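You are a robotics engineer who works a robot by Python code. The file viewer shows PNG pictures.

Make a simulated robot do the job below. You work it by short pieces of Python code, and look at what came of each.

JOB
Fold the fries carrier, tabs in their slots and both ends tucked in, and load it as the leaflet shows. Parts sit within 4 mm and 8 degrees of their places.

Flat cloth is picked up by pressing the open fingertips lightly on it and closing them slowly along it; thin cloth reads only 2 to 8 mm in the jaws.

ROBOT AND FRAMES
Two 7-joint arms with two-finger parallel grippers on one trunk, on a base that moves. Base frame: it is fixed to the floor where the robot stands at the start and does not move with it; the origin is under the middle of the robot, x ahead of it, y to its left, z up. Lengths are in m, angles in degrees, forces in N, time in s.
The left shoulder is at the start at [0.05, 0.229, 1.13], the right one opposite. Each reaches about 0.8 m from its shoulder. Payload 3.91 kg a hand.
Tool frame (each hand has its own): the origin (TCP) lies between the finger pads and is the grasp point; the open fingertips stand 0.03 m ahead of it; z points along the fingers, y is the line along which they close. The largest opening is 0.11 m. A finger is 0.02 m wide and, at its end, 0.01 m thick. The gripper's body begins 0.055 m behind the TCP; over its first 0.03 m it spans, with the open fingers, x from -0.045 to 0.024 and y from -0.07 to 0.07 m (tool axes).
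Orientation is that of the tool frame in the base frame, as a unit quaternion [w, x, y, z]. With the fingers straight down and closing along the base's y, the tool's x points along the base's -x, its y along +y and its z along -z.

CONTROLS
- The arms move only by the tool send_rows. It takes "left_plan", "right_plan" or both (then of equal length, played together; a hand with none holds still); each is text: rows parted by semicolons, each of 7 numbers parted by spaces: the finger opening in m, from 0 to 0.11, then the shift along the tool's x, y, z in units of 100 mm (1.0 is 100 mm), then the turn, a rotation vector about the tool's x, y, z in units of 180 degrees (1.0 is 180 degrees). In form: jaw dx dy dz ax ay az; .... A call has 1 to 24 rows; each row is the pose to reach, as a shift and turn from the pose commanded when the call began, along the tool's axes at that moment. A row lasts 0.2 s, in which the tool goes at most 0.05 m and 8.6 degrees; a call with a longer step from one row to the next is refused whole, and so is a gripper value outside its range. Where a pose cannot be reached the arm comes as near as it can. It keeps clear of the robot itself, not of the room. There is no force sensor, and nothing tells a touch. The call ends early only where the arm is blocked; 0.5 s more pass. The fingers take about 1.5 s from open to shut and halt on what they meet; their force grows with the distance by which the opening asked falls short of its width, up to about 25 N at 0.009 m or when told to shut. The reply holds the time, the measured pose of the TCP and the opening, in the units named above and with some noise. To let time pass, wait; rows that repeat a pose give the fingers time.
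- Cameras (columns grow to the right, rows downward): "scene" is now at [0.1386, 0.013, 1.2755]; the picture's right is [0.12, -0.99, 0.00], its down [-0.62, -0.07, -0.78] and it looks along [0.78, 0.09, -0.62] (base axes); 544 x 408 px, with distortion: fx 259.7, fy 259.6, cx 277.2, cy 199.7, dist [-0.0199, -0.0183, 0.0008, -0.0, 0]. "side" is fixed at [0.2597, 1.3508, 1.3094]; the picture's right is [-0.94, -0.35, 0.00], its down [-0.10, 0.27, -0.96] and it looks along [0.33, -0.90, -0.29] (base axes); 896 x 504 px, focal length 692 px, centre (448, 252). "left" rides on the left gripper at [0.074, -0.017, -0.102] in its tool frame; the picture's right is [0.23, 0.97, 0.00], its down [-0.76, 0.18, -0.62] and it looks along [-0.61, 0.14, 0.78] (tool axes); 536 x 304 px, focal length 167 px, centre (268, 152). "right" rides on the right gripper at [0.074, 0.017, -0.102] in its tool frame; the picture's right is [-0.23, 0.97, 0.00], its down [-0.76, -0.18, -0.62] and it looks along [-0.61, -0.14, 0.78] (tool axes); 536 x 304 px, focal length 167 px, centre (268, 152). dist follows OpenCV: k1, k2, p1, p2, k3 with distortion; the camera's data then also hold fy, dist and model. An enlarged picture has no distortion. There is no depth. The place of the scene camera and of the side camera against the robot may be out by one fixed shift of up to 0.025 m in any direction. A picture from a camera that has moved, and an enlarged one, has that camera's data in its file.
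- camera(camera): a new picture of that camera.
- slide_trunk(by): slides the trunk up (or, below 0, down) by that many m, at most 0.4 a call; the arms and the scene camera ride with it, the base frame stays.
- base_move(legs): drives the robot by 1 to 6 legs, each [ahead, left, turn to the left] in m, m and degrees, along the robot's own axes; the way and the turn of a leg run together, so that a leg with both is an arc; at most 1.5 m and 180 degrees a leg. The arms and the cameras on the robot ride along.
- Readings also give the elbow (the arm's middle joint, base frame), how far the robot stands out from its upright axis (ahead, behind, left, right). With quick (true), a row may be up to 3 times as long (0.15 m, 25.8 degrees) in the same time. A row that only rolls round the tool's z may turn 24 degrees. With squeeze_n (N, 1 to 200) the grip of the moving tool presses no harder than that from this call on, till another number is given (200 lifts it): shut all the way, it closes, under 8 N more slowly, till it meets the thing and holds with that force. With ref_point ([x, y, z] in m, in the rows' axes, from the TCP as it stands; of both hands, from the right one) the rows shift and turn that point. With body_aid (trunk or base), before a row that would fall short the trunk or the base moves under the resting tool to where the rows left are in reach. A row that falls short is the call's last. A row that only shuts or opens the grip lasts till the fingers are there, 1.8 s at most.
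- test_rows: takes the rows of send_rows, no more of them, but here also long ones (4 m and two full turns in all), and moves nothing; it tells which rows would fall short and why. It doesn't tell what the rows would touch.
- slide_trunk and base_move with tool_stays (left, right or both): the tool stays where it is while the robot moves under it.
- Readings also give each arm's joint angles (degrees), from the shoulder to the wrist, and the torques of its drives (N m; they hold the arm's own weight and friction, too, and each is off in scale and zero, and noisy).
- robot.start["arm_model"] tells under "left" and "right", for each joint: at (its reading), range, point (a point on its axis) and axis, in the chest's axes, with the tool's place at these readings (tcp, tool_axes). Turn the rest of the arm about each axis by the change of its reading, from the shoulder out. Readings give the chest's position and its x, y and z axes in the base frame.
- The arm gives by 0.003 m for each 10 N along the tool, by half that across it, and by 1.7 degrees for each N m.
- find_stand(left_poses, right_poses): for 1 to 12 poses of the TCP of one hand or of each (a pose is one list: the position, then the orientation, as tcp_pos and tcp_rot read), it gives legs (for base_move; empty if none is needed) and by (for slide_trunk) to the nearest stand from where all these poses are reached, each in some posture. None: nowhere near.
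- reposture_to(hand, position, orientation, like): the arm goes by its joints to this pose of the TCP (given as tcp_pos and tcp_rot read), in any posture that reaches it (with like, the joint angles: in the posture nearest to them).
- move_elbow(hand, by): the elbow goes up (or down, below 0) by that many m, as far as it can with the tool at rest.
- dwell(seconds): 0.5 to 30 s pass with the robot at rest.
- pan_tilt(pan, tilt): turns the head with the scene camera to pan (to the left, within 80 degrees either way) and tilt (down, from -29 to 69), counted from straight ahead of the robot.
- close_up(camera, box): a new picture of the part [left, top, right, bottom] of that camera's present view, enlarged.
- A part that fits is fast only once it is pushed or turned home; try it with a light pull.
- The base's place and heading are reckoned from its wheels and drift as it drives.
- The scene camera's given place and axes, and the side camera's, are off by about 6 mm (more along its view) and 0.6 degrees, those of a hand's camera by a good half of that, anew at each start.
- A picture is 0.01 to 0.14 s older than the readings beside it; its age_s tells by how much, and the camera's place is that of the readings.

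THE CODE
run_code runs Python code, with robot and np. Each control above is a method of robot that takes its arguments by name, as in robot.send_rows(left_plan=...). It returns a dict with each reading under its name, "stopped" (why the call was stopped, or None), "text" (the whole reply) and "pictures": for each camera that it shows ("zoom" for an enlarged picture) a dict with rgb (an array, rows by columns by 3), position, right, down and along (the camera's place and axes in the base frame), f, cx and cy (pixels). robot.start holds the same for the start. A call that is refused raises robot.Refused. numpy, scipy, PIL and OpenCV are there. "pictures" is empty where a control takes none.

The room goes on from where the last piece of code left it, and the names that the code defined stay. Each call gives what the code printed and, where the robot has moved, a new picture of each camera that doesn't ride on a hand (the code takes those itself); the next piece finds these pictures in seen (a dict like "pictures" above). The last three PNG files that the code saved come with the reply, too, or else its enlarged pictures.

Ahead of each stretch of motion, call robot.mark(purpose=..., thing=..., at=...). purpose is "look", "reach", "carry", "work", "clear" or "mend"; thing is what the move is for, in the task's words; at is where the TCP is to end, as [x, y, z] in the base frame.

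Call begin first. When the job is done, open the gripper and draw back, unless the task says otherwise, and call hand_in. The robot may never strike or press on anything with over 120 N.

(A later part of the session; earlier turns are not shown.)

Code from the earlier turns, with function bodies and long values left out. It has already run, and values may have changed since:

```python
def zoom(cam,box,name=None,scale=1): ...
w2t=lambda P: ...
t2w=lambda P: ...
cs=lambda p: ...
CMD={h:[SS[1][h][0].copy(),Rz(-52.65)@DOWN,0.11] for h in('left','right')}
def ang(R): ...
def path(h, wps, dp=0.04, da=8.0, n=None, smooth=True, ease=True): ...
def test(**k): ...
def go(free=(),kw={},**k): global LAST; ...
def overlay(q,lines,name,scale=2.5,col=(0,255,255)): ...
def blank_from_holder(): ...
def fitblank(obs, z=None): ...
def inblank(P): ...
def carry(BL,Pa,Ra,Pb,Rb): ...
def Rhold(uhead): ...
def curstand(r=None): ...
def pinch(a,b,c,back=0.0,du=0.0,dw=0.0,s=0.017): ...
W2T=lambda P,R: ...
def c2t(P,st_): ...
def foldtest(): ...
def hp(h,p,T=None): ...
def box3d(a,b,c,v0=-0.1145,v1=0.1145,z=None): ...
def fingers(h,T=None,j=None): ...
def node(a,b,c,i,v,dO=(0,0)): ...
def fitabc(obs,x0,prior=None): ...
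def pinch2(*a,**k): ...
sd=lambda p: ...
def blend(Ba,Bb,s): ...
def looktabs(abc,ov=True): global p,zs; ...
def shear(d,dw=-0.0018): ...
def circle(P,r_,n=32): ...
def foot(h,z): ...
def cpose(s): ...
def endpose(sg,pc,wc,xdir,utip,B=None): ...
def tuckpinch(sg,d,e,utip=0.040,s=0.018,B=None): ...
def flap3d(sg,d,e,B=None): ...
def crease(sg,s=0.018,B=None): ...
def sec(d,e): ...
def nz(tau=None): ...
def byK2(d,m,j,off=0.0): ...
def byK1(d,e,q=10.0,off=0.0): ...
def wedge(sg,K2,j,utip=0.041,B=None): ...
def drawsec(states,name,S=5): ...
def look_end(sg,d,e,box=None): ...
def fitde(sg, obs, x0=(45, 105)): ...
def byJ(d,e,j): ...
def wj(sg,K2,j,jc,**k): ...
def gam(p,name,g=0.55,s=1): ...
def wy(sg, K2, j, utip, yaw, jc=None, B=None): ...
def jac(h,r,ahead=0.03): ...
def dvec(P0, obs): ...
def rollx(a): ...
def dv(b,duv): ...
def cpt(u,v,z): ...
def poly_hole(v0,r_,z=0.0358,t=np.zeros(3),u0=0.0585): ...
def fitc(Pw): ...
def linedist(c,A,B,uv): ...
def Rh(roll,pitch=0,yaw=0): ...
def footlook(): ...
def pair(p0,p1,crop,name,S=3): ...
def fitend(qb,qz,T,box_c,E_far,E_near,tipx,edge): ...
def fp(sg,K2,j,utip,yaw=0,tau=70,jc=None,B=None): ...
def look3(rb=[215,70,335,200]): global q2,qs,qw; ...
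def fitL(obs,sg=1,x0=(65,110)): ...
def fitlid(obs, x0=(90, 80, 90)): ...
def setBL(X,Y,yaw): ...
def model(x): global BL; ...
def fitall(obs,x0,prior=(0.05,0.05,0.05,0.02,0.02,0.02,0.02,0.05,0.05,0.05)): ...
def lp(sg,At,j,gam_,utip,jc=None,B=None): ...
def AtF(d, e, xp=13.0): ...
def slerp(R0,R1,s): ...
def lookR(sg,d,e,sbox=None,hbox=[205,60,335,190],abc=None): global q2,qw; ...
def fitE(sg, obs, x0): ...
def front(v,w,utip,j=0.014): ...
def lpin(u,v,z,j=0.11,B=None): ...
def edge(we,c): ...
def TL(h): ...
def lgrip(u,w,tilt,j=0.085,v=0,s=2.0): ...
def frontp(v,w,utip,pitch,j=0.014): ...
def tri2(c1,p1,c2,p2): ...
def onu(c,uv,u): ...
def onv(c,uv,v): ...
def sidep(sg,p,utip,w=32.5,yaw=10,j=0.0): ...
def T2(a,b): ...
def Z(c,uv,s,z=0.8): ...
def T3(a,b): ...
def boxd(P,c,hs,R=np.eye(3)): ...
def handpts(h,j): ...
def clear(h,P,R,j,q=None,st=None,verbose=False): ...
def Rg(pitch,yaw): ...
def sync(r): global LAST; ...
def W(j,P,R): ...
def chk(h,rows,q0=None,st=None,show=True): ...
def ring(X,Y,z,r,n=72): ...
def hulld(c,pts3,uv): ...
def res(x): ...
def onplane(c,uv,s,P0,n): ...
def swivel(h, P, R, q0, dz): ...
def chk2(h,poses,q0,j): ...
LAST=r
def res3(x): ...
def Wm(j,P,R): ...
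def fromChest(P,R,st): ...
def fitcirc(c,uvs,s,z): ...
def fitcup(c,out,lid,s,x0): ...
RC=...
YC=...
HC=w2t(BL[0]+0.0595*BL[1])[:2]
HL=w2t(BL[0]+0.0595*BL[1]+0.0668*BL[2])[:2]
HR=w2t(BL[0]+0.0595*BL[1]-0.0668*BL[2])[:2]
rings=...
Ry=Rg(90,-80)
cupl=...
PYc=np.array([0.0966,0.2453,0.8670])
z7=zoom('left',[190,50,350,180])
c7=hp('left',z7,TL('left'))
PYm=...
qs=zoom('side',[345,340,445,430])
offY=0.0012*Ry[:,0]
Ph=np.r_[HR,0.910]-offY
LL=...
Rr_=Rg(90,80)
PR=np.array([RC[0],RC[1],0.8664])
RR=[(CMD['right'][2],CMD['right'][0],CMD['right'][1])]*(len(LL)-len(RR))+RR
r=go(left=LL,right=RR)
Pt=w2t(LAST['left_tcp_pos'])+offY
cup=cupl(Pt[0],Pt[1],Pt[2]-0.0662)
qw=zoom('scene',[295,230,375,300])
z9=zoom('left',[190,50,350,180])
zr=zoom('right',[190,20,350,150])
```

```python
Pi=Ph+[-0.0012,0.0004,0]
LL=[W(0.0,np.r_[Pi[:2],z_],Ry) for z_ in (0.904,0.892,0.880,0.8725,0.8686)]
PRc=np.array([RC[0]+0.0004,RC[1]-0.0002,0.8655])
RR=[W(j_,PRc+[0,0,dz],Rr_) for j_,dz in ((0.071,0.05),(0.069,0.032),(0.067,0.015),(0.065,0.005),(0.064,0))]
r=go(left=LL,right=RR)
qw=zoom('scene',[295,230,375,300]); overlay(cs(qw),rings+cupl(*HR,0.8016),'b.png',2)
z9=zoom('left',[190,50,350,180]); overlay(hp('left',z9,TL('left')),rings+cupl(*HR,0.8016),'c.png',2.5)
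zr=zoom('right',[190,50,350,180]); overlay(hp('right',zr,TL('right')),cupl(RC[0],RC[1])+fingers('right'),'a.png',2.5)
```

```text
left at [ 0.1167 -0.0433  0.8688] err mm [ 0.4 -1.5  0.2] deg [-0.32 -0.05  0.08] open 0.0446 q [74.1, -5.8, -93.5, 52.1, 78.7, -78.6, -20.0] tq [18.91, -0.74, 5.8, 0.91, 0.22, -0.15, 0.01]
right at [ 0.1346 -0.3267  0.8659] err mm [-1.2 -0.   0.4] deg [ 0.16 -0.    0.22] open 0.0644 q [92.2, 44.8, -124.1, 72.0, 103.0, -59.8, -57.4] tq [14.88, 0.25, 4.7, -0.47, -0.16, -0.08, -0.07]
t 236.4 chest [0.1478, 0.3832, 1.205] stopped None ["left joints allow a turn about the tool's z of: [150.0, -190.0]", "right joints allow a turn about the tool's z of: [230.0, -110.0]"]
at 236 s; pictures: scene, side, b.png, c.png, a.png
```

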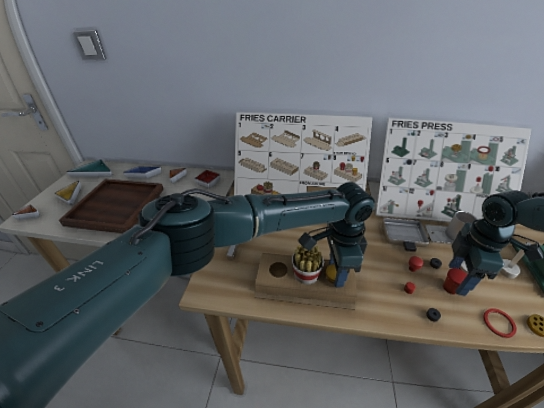

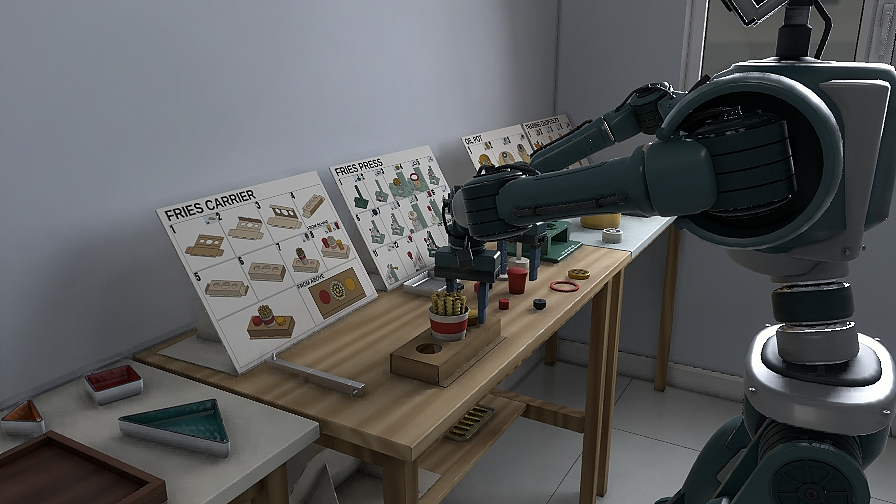

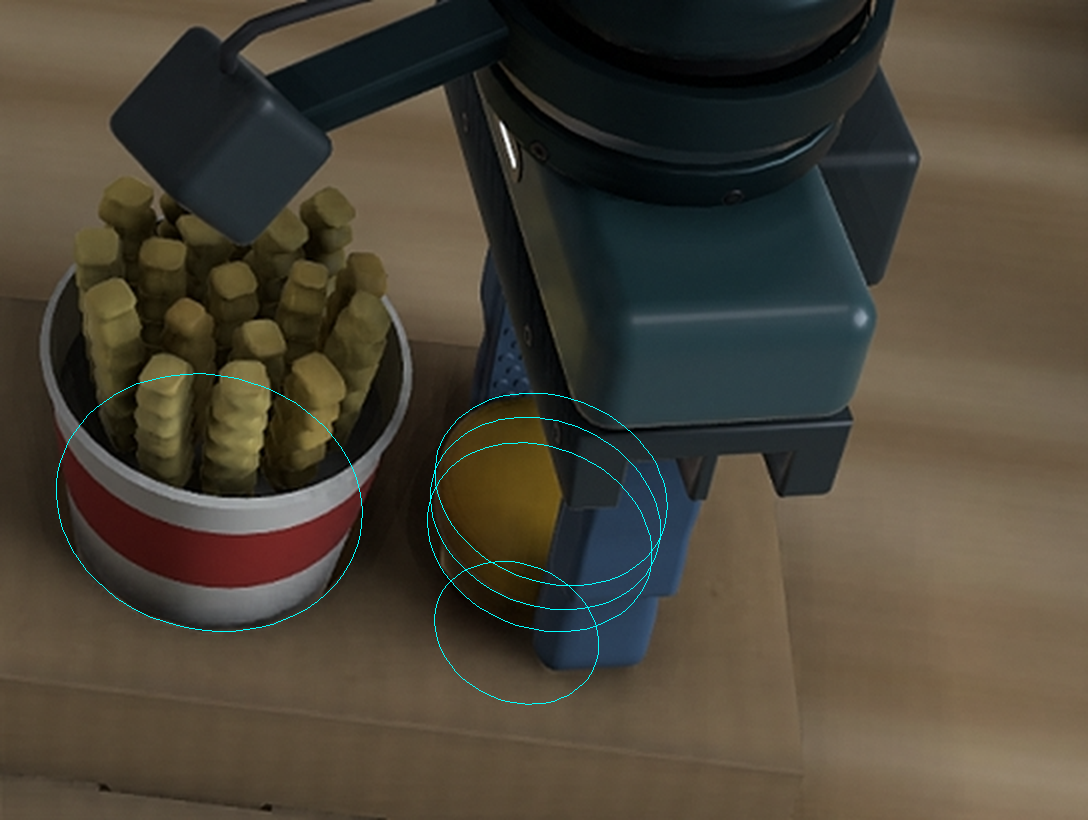

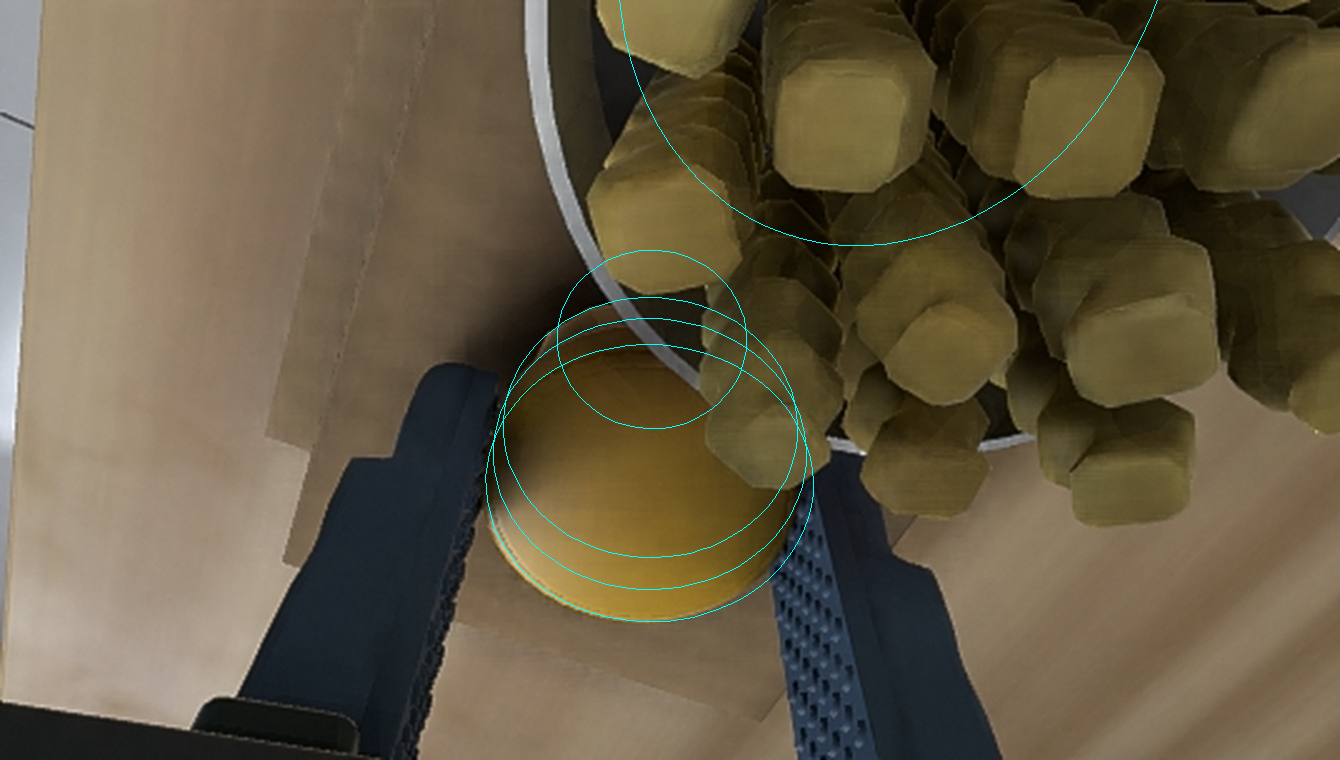

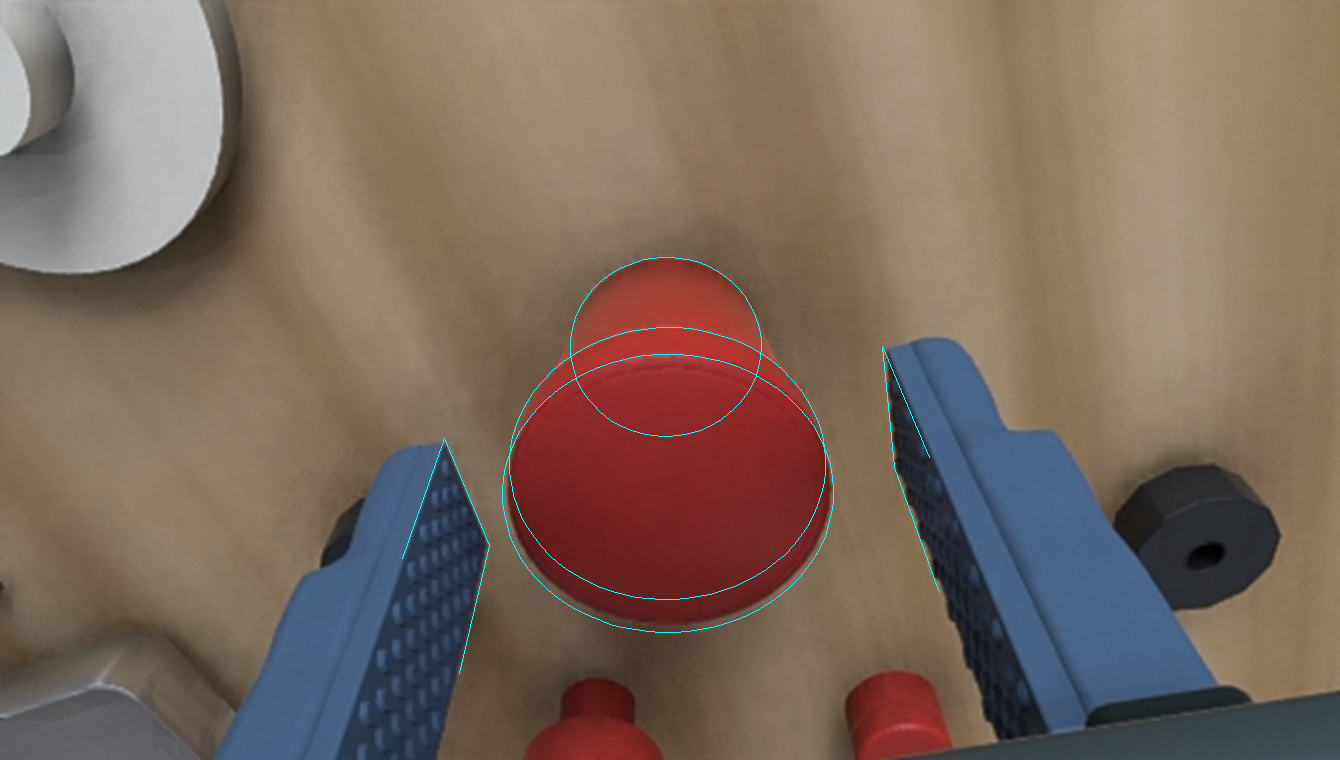

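```python
Pn=w2t(CMD['left'][0])
robot.mark(purpose='reach',thing='red cup',at=[float(x) for x in t2w(PRc)])
r=go(left=[W(0.062,Pn,Ry)],right=[W(0.0,PRc,Rr_)],kw=dict(squeeze_n=10))
PRm=w2t(r['right_tcp_pos'])
zr=zoom('right',[190,50,350,180]); overlay(hp('right',zr,TL('right')),cupl(PRm[0],PRm[1])+fingers('right'),'a.png',2.5)
LL=path('left',[W(0.062,Pn+[0,0,0.03],Ry),W(0.066,Pn+[0,0.002,0.095],Ry),W(0.075,[0.11,0.03,1.005],Ry),W(0.09,[0.04,0.35,1.02],Rg(90,-60))],dp=0.044)
Ph2=np.r_[HL,0.910]
RR=path('right',[W(0.0,PRc+[0,0.002,0.045],Rr_),W(0.0,[0.130,-0.20,0.965],Rr_),W(0.0,[0.124,-0.04,1.008],Rr_),W(0.0,[0.121,0.06,1.008],Rr_),W(0.0,Ph2+[0,0.003,0.08],Rr_),W(0.0,Ph2+[0,0.001,0.03],Rr_),W(0.0,Ph2,Rr_)],dp=0.038)
LL+=[LL[-1]]*(len(RR)-len(LL))
for (j,P,R),(_,Pl_,_) in zip(RR,LL):
    p_=w2t(P); d=np.linalg.norm(p_[:2]-HC); print(p_.round(3),'bottom',round(p_[2]-0.066,3),'dist',round(d,3),'left',w2t(Pl_).round(3))
print(test(left=LL,right=RR))
```

```text
left at [ 0.1167 -0.0433  0.8688] err mm [ 0.4 -1.5  0.2] deg [-0.25  0.04  0.08] open 0.0625 q [74.1, -5.9, -93.5, 52.0, 78.7, -78.6, -20.0] tq [18.8, -1.0, 5.77, 1.1, 0.22, -0.08, 0.03]
right at [ 0.1347 -0.3268  0.866 ] err mm [-1.1 -0.1  0.5] deg [ 0.16 -0.    0.22] open 0.0446 q [92.3, 44.8, -124.1, 71.9, 103.0, -59.8, -57.5] tq [14.28, -0.01, 4.62, -0.75, -0.11, -0.11, -0.08]
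t 237.7 chest [0.1478, 0.3833, 1.205] stopped None ["left joints allow a turn about the tool's z of: [150.0, -190.0]", "right joints allow a turn about the tool's z of: [230.0, -110.0]"]
[ 0.136 -0.326  0.882] bottom 0.816 dist 0.352 left [ 0.116 -0.042  0.89 ]
[ 0.136 -0.318  0.914] bottom 0.848 dist 0.344 left [ 0.116 -0.041  0.931]
[ 0.134 -0.285  0.928] bottom 0.862 dist 0.311 left [ 0.116 -0.033  0.968]
[ 0.132 -0.252  0.942] bottom 0.876 dist 0.278 left [0.112 0.004 0.99 ]
[ 0.131 -0.219  0.957] bottom 0.891 dist 0.245 left [0.108 0.041 1.005]
[ 0.13  -0.187  0.968] bottom 0.902 dist 0.213 left [0.099 0.081 1.007]
[ 0.128 -0.153  0.978] bottom 0.912 dist 0.179 left [0.089 0.124 1.009]
[ 0.127 -0.118  0.987] bottom 0.921 dist 0.144 left [0.081 0.164 1.011]
[ 0.126 -0.084  0.996] bottom 0.93 dist 0.11 left [0.072 0.205 1.013]
[ 0.124 -0.049  1.006] bottom 0.94 dist 0.075 left [0.062 0.248 1.015]
[ 0.123 -0.014  1.008] bottom 0.942 dist 0.04 left [0.054 0.288 1.017]
[0.122 0.02  1.008] bottom 0.942 dist 0.006 left [0.045 0.329 1.019]
[0.121 0.056 1.008] bottom 0.942 dist 0.031 left [0.04 0.35 1.02]
[0.12  0.089 0.993] bottom 0.927 dist 0.063 left [0.04 0.35 1.02]
[0.12  0.094 0.962] bottom 0.896 dist 0.069 left [0.04 0.35 1.02]
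[0.12  0.093 0.927] bottom 0.861 dist 0.067 left [0.04 0.35 1.02]
[0.12  0.092 0.91 ] bottom 0.844 dist 0.067 left [0.04 0.35 1.02]
every row is in reach
at 238 s; pictures: scene, side, a.png
```

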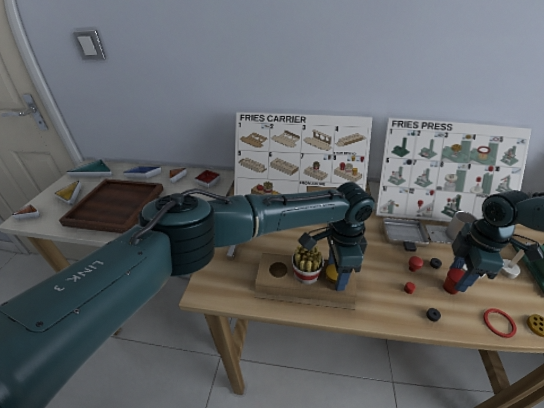

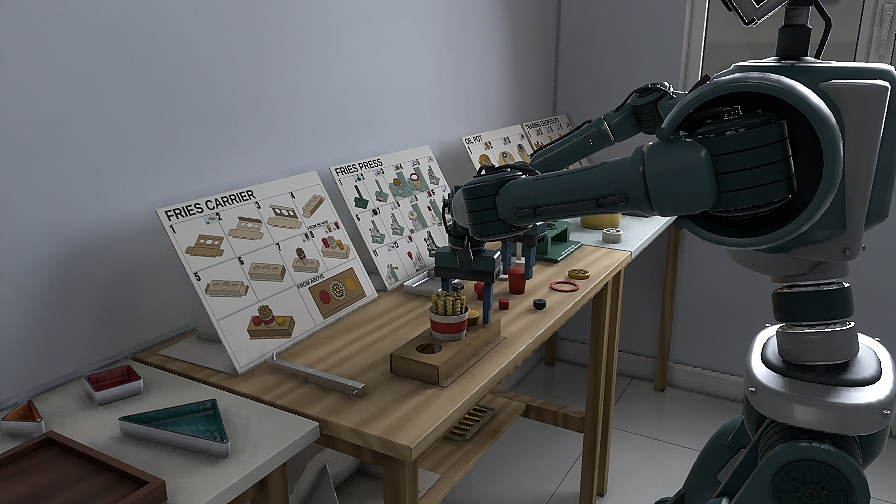

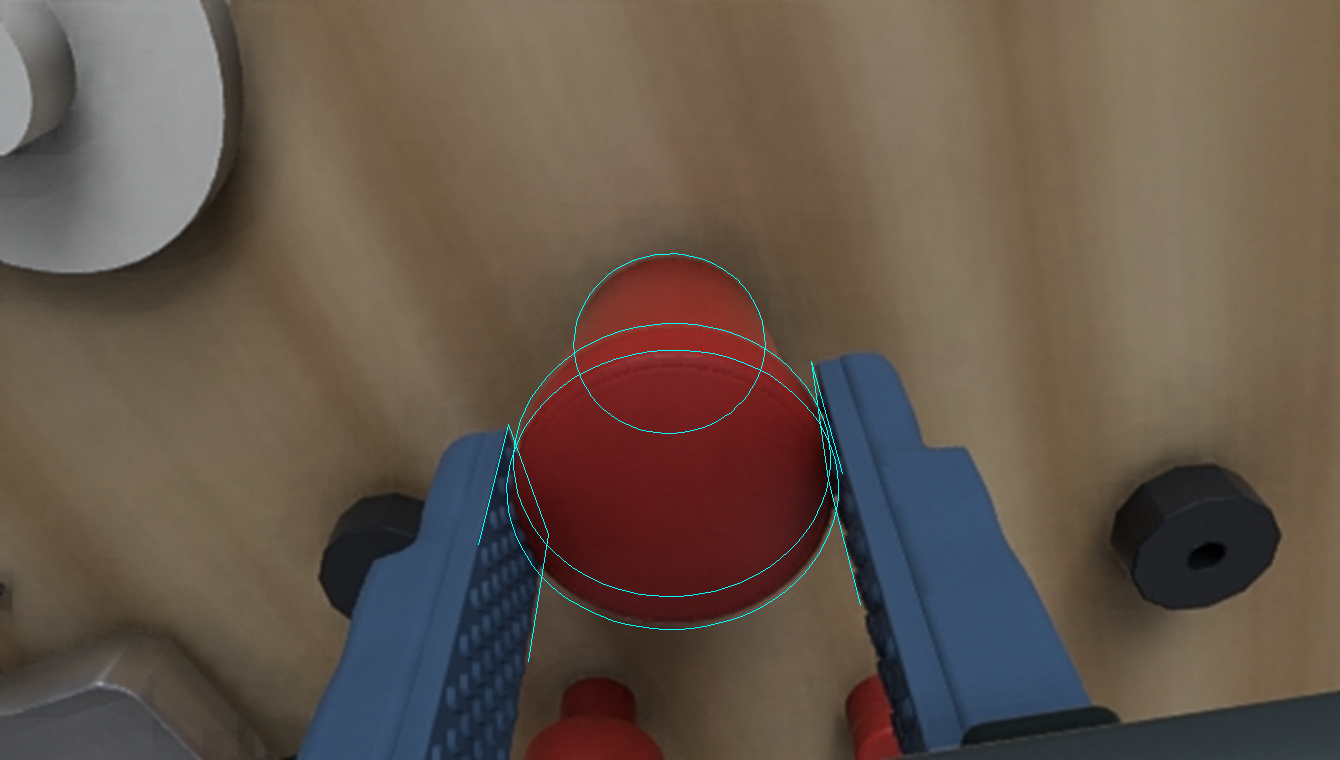

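```python
robot.mark(purpose='carry',thing='red cup: into the left hole',at=[float(x) for x in t2w(np.r_[HL,0.868])])
r=go(left=LL,right=RR)
Pt=w2t(LAST['right_tcp_pos']); cup=cupl(Pt[0],Pt[1],Pt[2]-0.066)
qw=zoom('scene',[250,220,360,305]); overlay(cs(qw),rings+cup+cupl(*HR,0.8016-0.001)[1:2],'b.png',2)
z9=zoom('right',[190,50,350,180]); overlay(hp('right',z9,TL('right')),rings+cup,'a.png',2.5)
qs=zoom('side',[390,280,510,390]); gam(qs,'c.png',0.6,1.5)
```

```text
left at [0.0407 0.349  1.0169] err mm [ 0.7 -1.  -3.1] deg [ 0.05 -0.15  0.12] open 0.0901 q [86.1, 66.8, -84.7, 107.8, 88.9, -92.0, -18.5] tq [13.6, 1.06, 7.95, 0.18, 0.23, -0.09, 0.02]
right at [0.1188 0.0938 0.9103] err mm [-1.6  1.3  0.3] deg [ 0.16 -0.    0.22] open 0.0446 q [92.5, -8.8, -118.8, 55.6, 109.6, -67.7, -20.7] tq [16.54, 1.09, 4.53, -1.34, -0.01, -0.16, -0.12]
t 241.7 chest [0.1472, 0.384, 1.204] stopped None ["left joints allow a turn about the tool's z of: [150.0, -190.0]", "right joints allow a turn about the tool's z of: [200.0, -150.0]"]
at 242 s; pictures: scene, side, b.png, a.png, c.png
```

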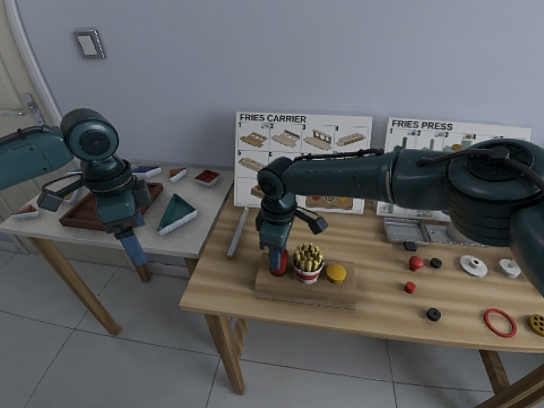

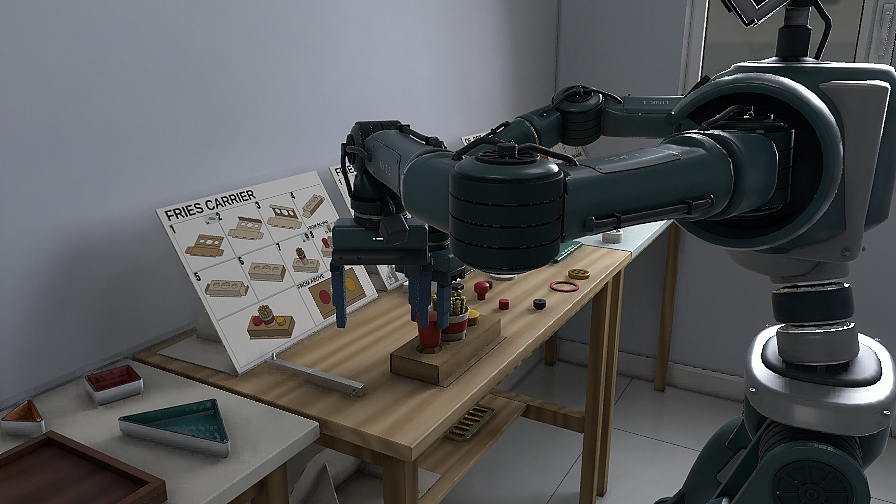

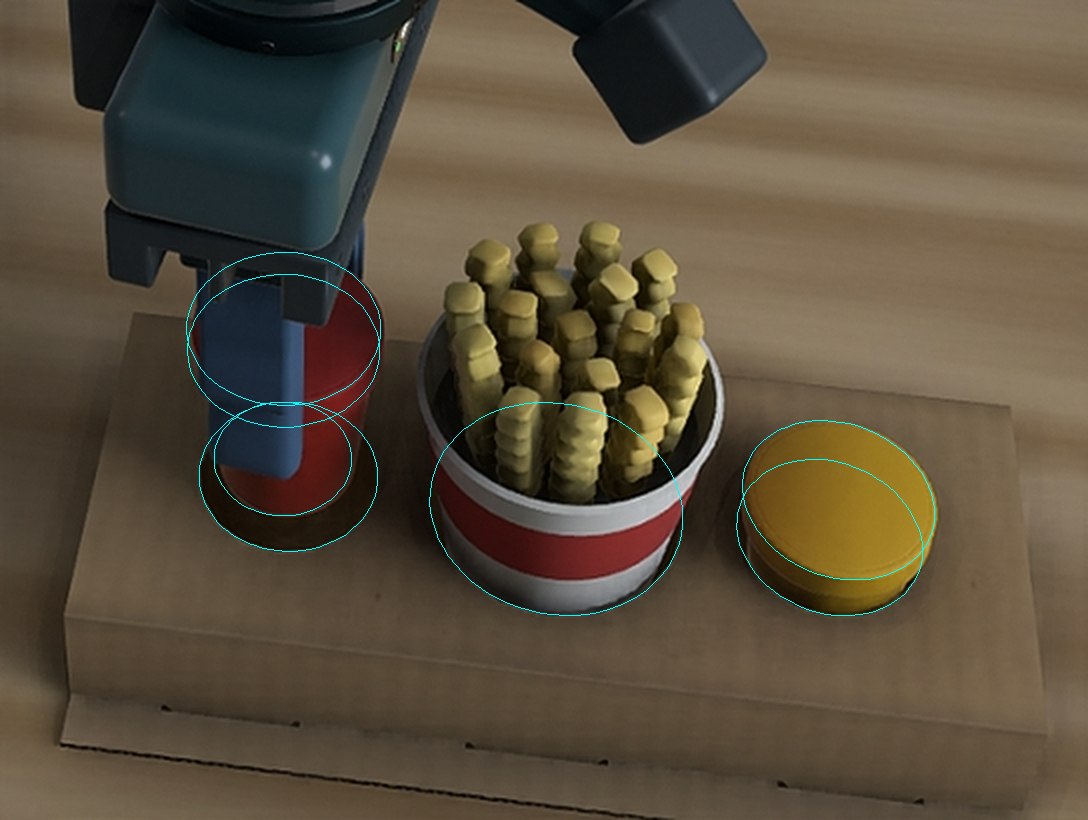

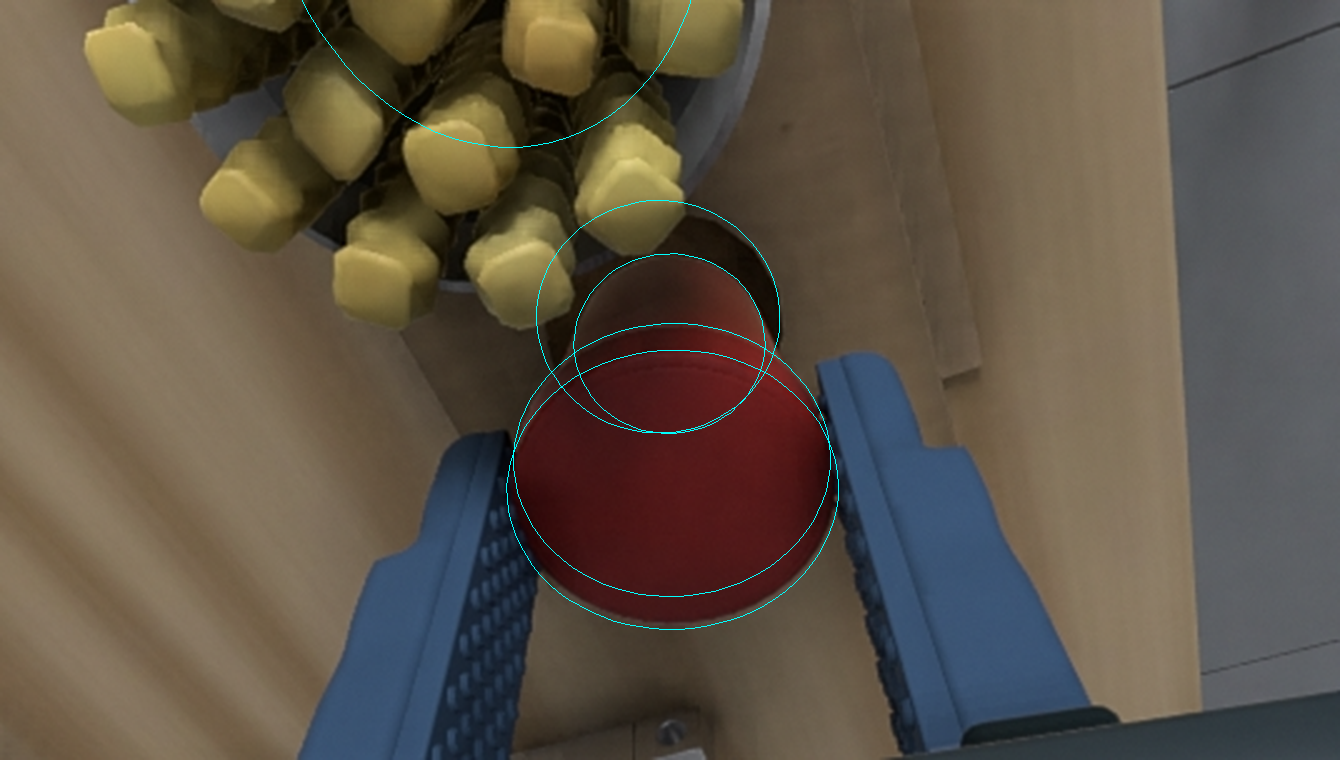

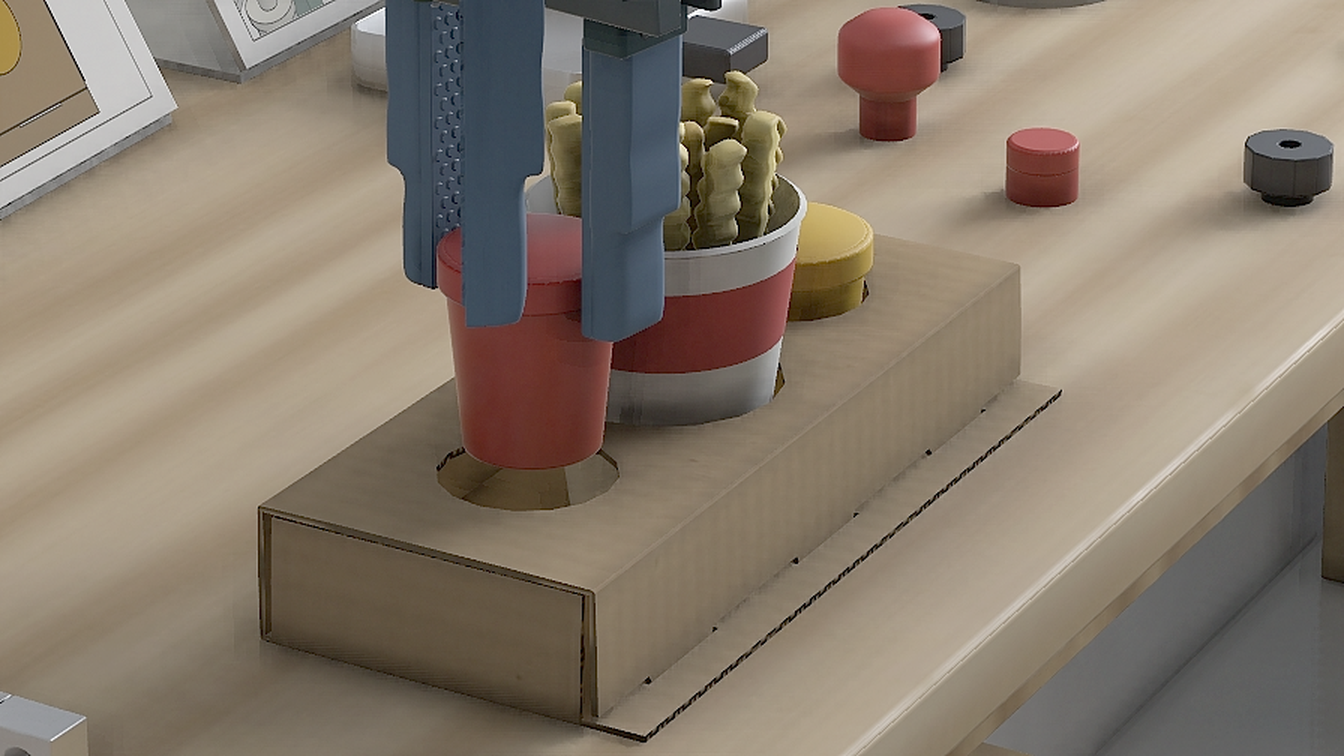

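```python
Pi=Ph2+[0.0013,-0.0004,0]
RR=[W(0.0,np.r_[Pi[:2],z_],Rr_) for z_ in (0.903,0.891,0.879,0.871,0.8670)]
r=go(right=RR)
qw=zoom('scene',[250,220,360,305]); overlay(cs(qw),rings+cupl(*HL,0.8016-0.001)[1:2],'b.png',2)
z9=zoom('right',[190,50,350,180]); overlay(hp('right',z9,TL('right')),rings+cupl(*HL,0.8016-0.001)[1:2],'a.png',2.5)
qs=zoom('side',[390,280,510,390]); gam(qs,'c.png',0.6,1.5)
```

```text
left at [0.0405 0.3506 1.0179] err mm [ 0.5  0.6 -2.1] deg [ 0.05 -0.15  0.12] open 0.0901 q [86.2, 66.8, -84.7, 107.8, 88.9, -92.0, -18.5] tq [12.38, 0.66, 7.87, 0.6, 0.2, -0.02, 0.02]
right at [0.1194 0.0924 0.8676] err mm [-2.3  0.4  0.6] deg [ 0.08 -0.08  0.22] open 0.0446 q [86.7, -10.3, -119.9, 50.9, 106.9, -65.4, -22.3] tq [14.65, 0.18, 3.71, -1.61, -0.09, -0.18, -0.16]
t 243.1 chest [0.1467, 0.3838, 1.204] stopped None ["right joints allow a turn about the tool's z of: [200.0, -150.0]"]
at 243 s; pictures: scene, side, b.png, a.png, c.png
```

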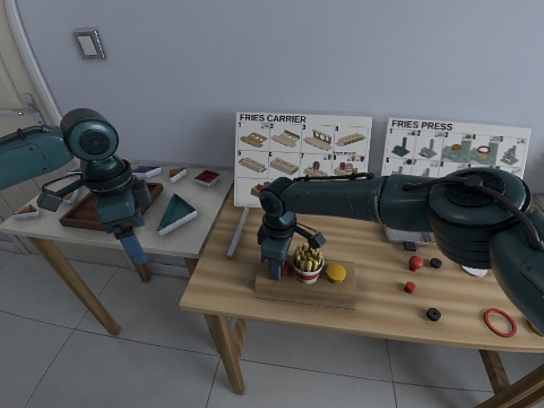

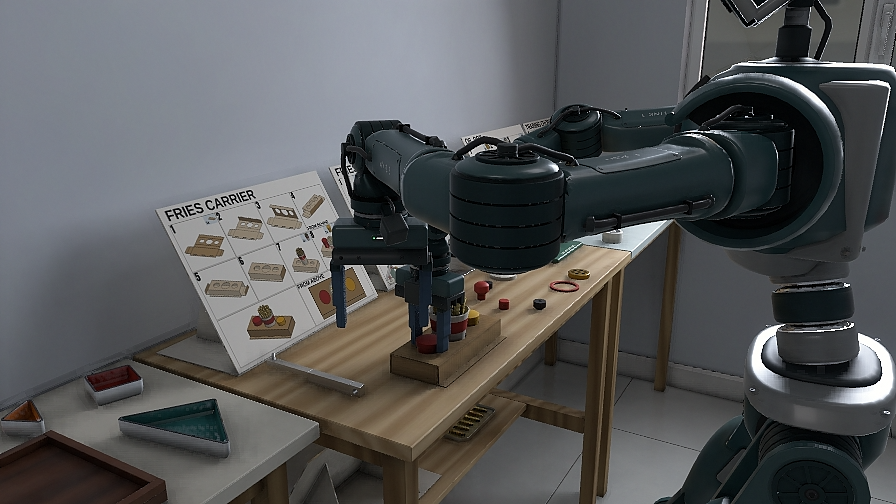

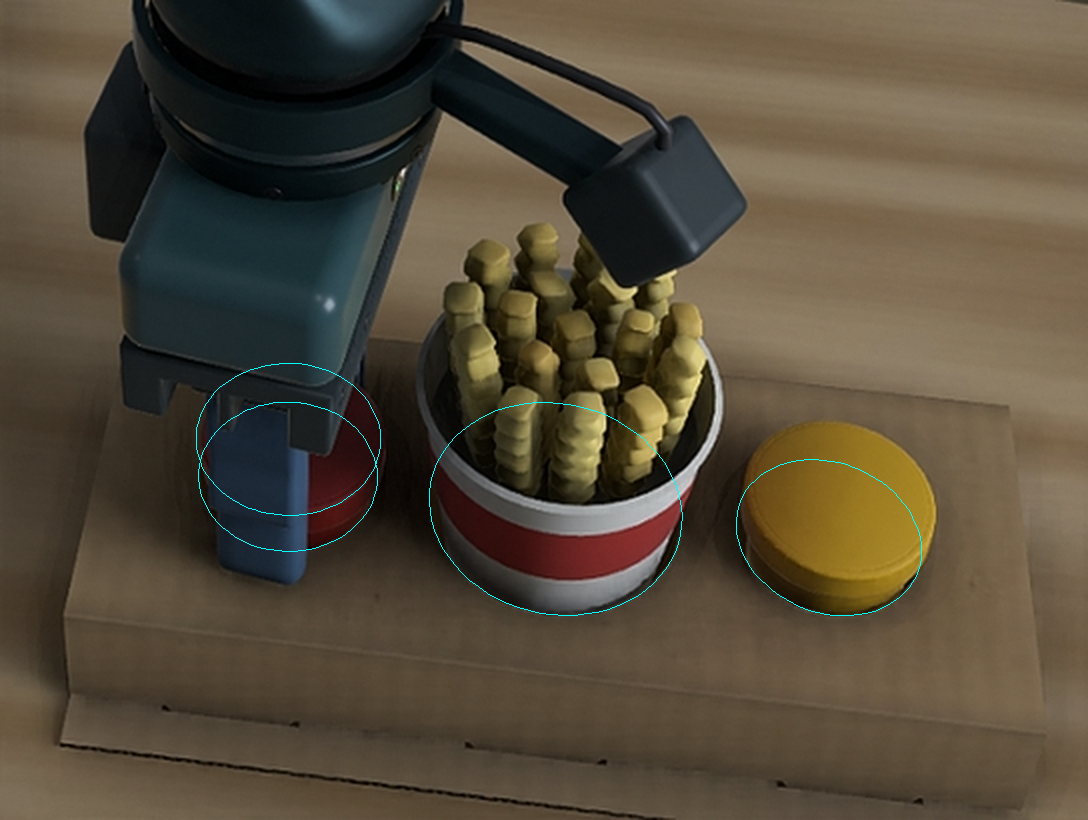

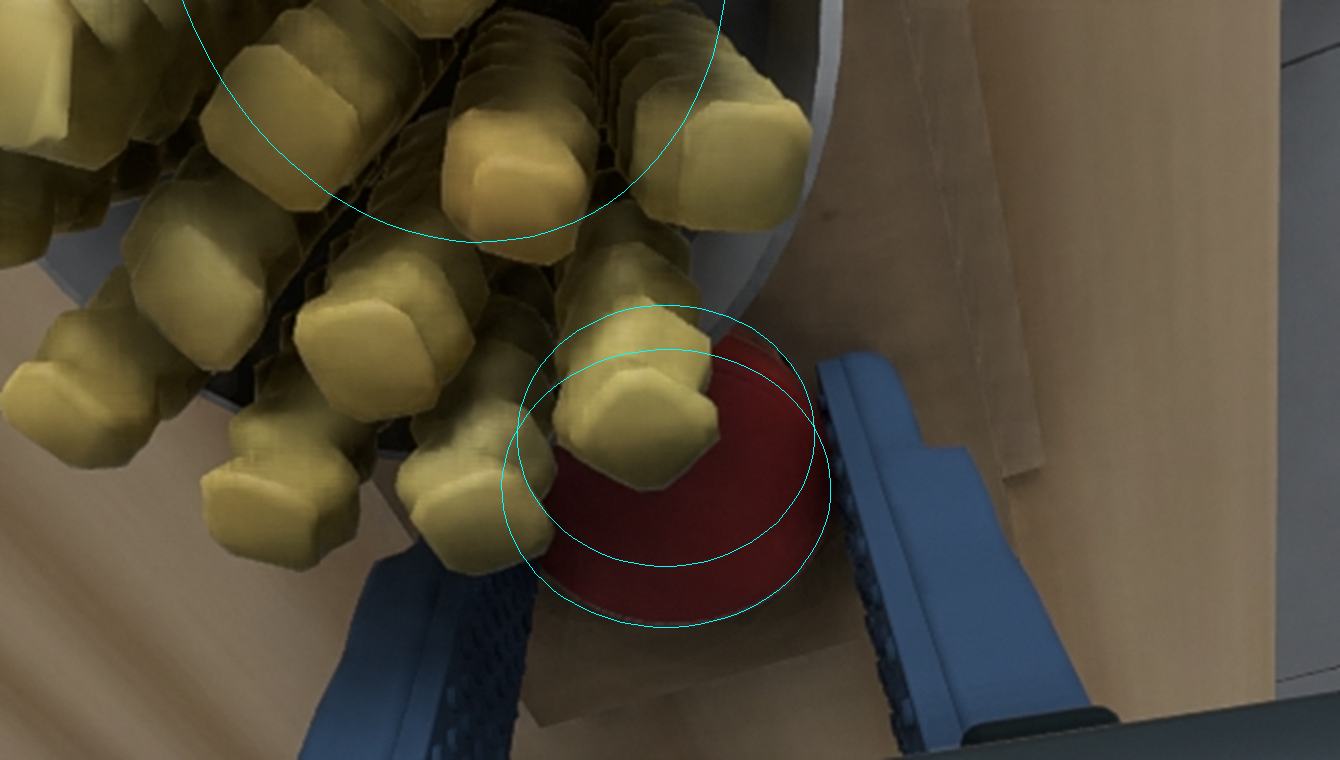

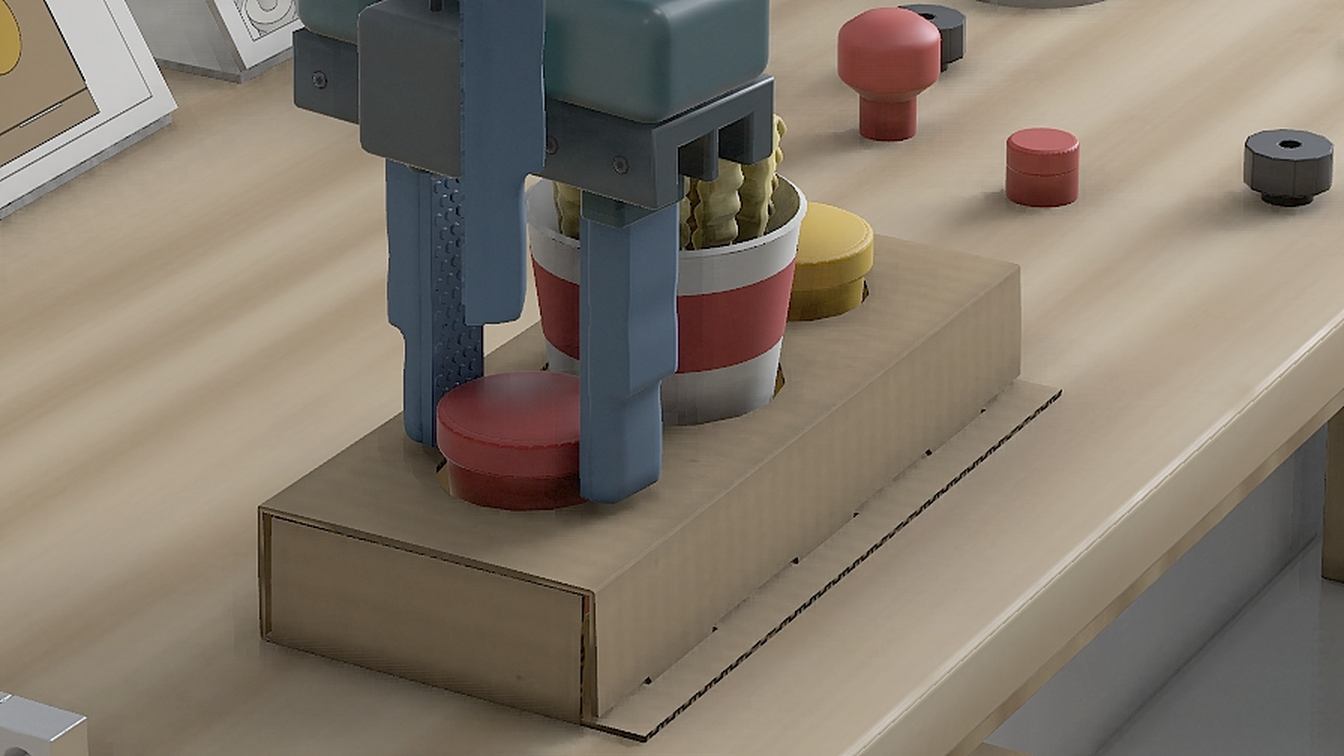

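```python
Pn=w2t(CMD['right'][0])
Pend=np.array([0.05,-0.27,1.01])
RR=path('right',[W(0.062,Pn+[0,0,0.03],Rr_),W(0.066,Pn+[0,0,0.10],Rr_),W(0.075,[0.10,0.02,1.01],Rr_),W(0.09,Pend,Rr_)],dp=0.044) if False else None
robot.mark(purpose='clear',thing='red cup and fries carrier',at=[float(x) for x in t2w(Pend)])
r=go(right=[W(0.062,Pn,Rr_)])
RR=path('right',[W(0.062,Pn+[0,0,0.03],Rr_),W(0.066,Pn+[0,0,0.105],Rr_),W(0.075,[0.10,0.02,1.01],Rr_),W(0.09,Pend,Rr_)],dp=0.044)
tt=test(right=RR); print(tt,[w2t(P).round(3) for j,P,R in RR[:5]])
if 'every' in tt: r=go(right=RR)
qw=zoom('scene',[245,225,365,320]); gam(qw,'b.png',0.7,2)
pr=robot.camera(camera='right')['pictures']['right']; gam(pr,'a.png',0.7,2.5)
qs=zoom('side',[385,282,510,392]); gam(qs,'c.png',0.6,1.5)
```

```text
left at [0.0406 0.3506 1.0177] err mm [ 0.6  0.6 -2.3] deg [ 0.05 -0.15  0.12] open 0.0901 q [86.2, 66.8, -84.7, 107.8, 88.9, -92.0, -18.5] tq [13.04, 0.92, 7.9, 0.17, 0.23, -0.06, 0.02]
right at [0.1199 0.0911 0.8678] err mm [-1.8 -1.   0.8] deg [ 0.16 -0.    0.22] open 0.0625 q [86.6, -10.3, -119.9, 50.7, 106.8, -65.4, -22.4] tq [16.17, -0.38, 3.75, -0.8, -0.07, -0.07, -0.05]
t 243.9 chest [0.1469, 0.3839, 1.2039] stopped None ["right joints allow a turn about the tool's z of: [200.0, -150.0]"]
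every row is in reach [array([0.122, 0.092, 0.886]), array([0.122, 0.092, 0.927]), array([0.122, 0.092, 0.966]), array([0.113, 0.063, 0.988]), array([0.103, 0.029, 1.005])]
left at [0.0407 0.3506 1.0178] err mm [ 0.7  0.6 -2.2] deg [ 0.05 -0.15  0.12] open 0.0901 q [86.0, 66.8, -84.8, 107.8, 88.8, -91.8, -18.5] tq [12.52, 0.31, 7.6, 0.44, 0.12, 0.04, -0.01]
right at [ 0.0507 -0.2718  1.0094] err mm [ 0.7 -1.8 -0.6] deg [ 0.16 -0.    0.31] open 0.0892 q [113.5, 57.9, -121.3, 105.8, 99.2, -76.2, -37.3] tq [11.35, -3.16, 5.57, -0.08, -0.17, -0.15, -0.04]
t 247.0 chest [0.1484, 0.3843, 1.2059] stopped None ["right joints allow a turn about the tool's z of: [210.0, -130.0]"]
at 247 s; pictures: scene, side, b.png, a.png, c.png
```

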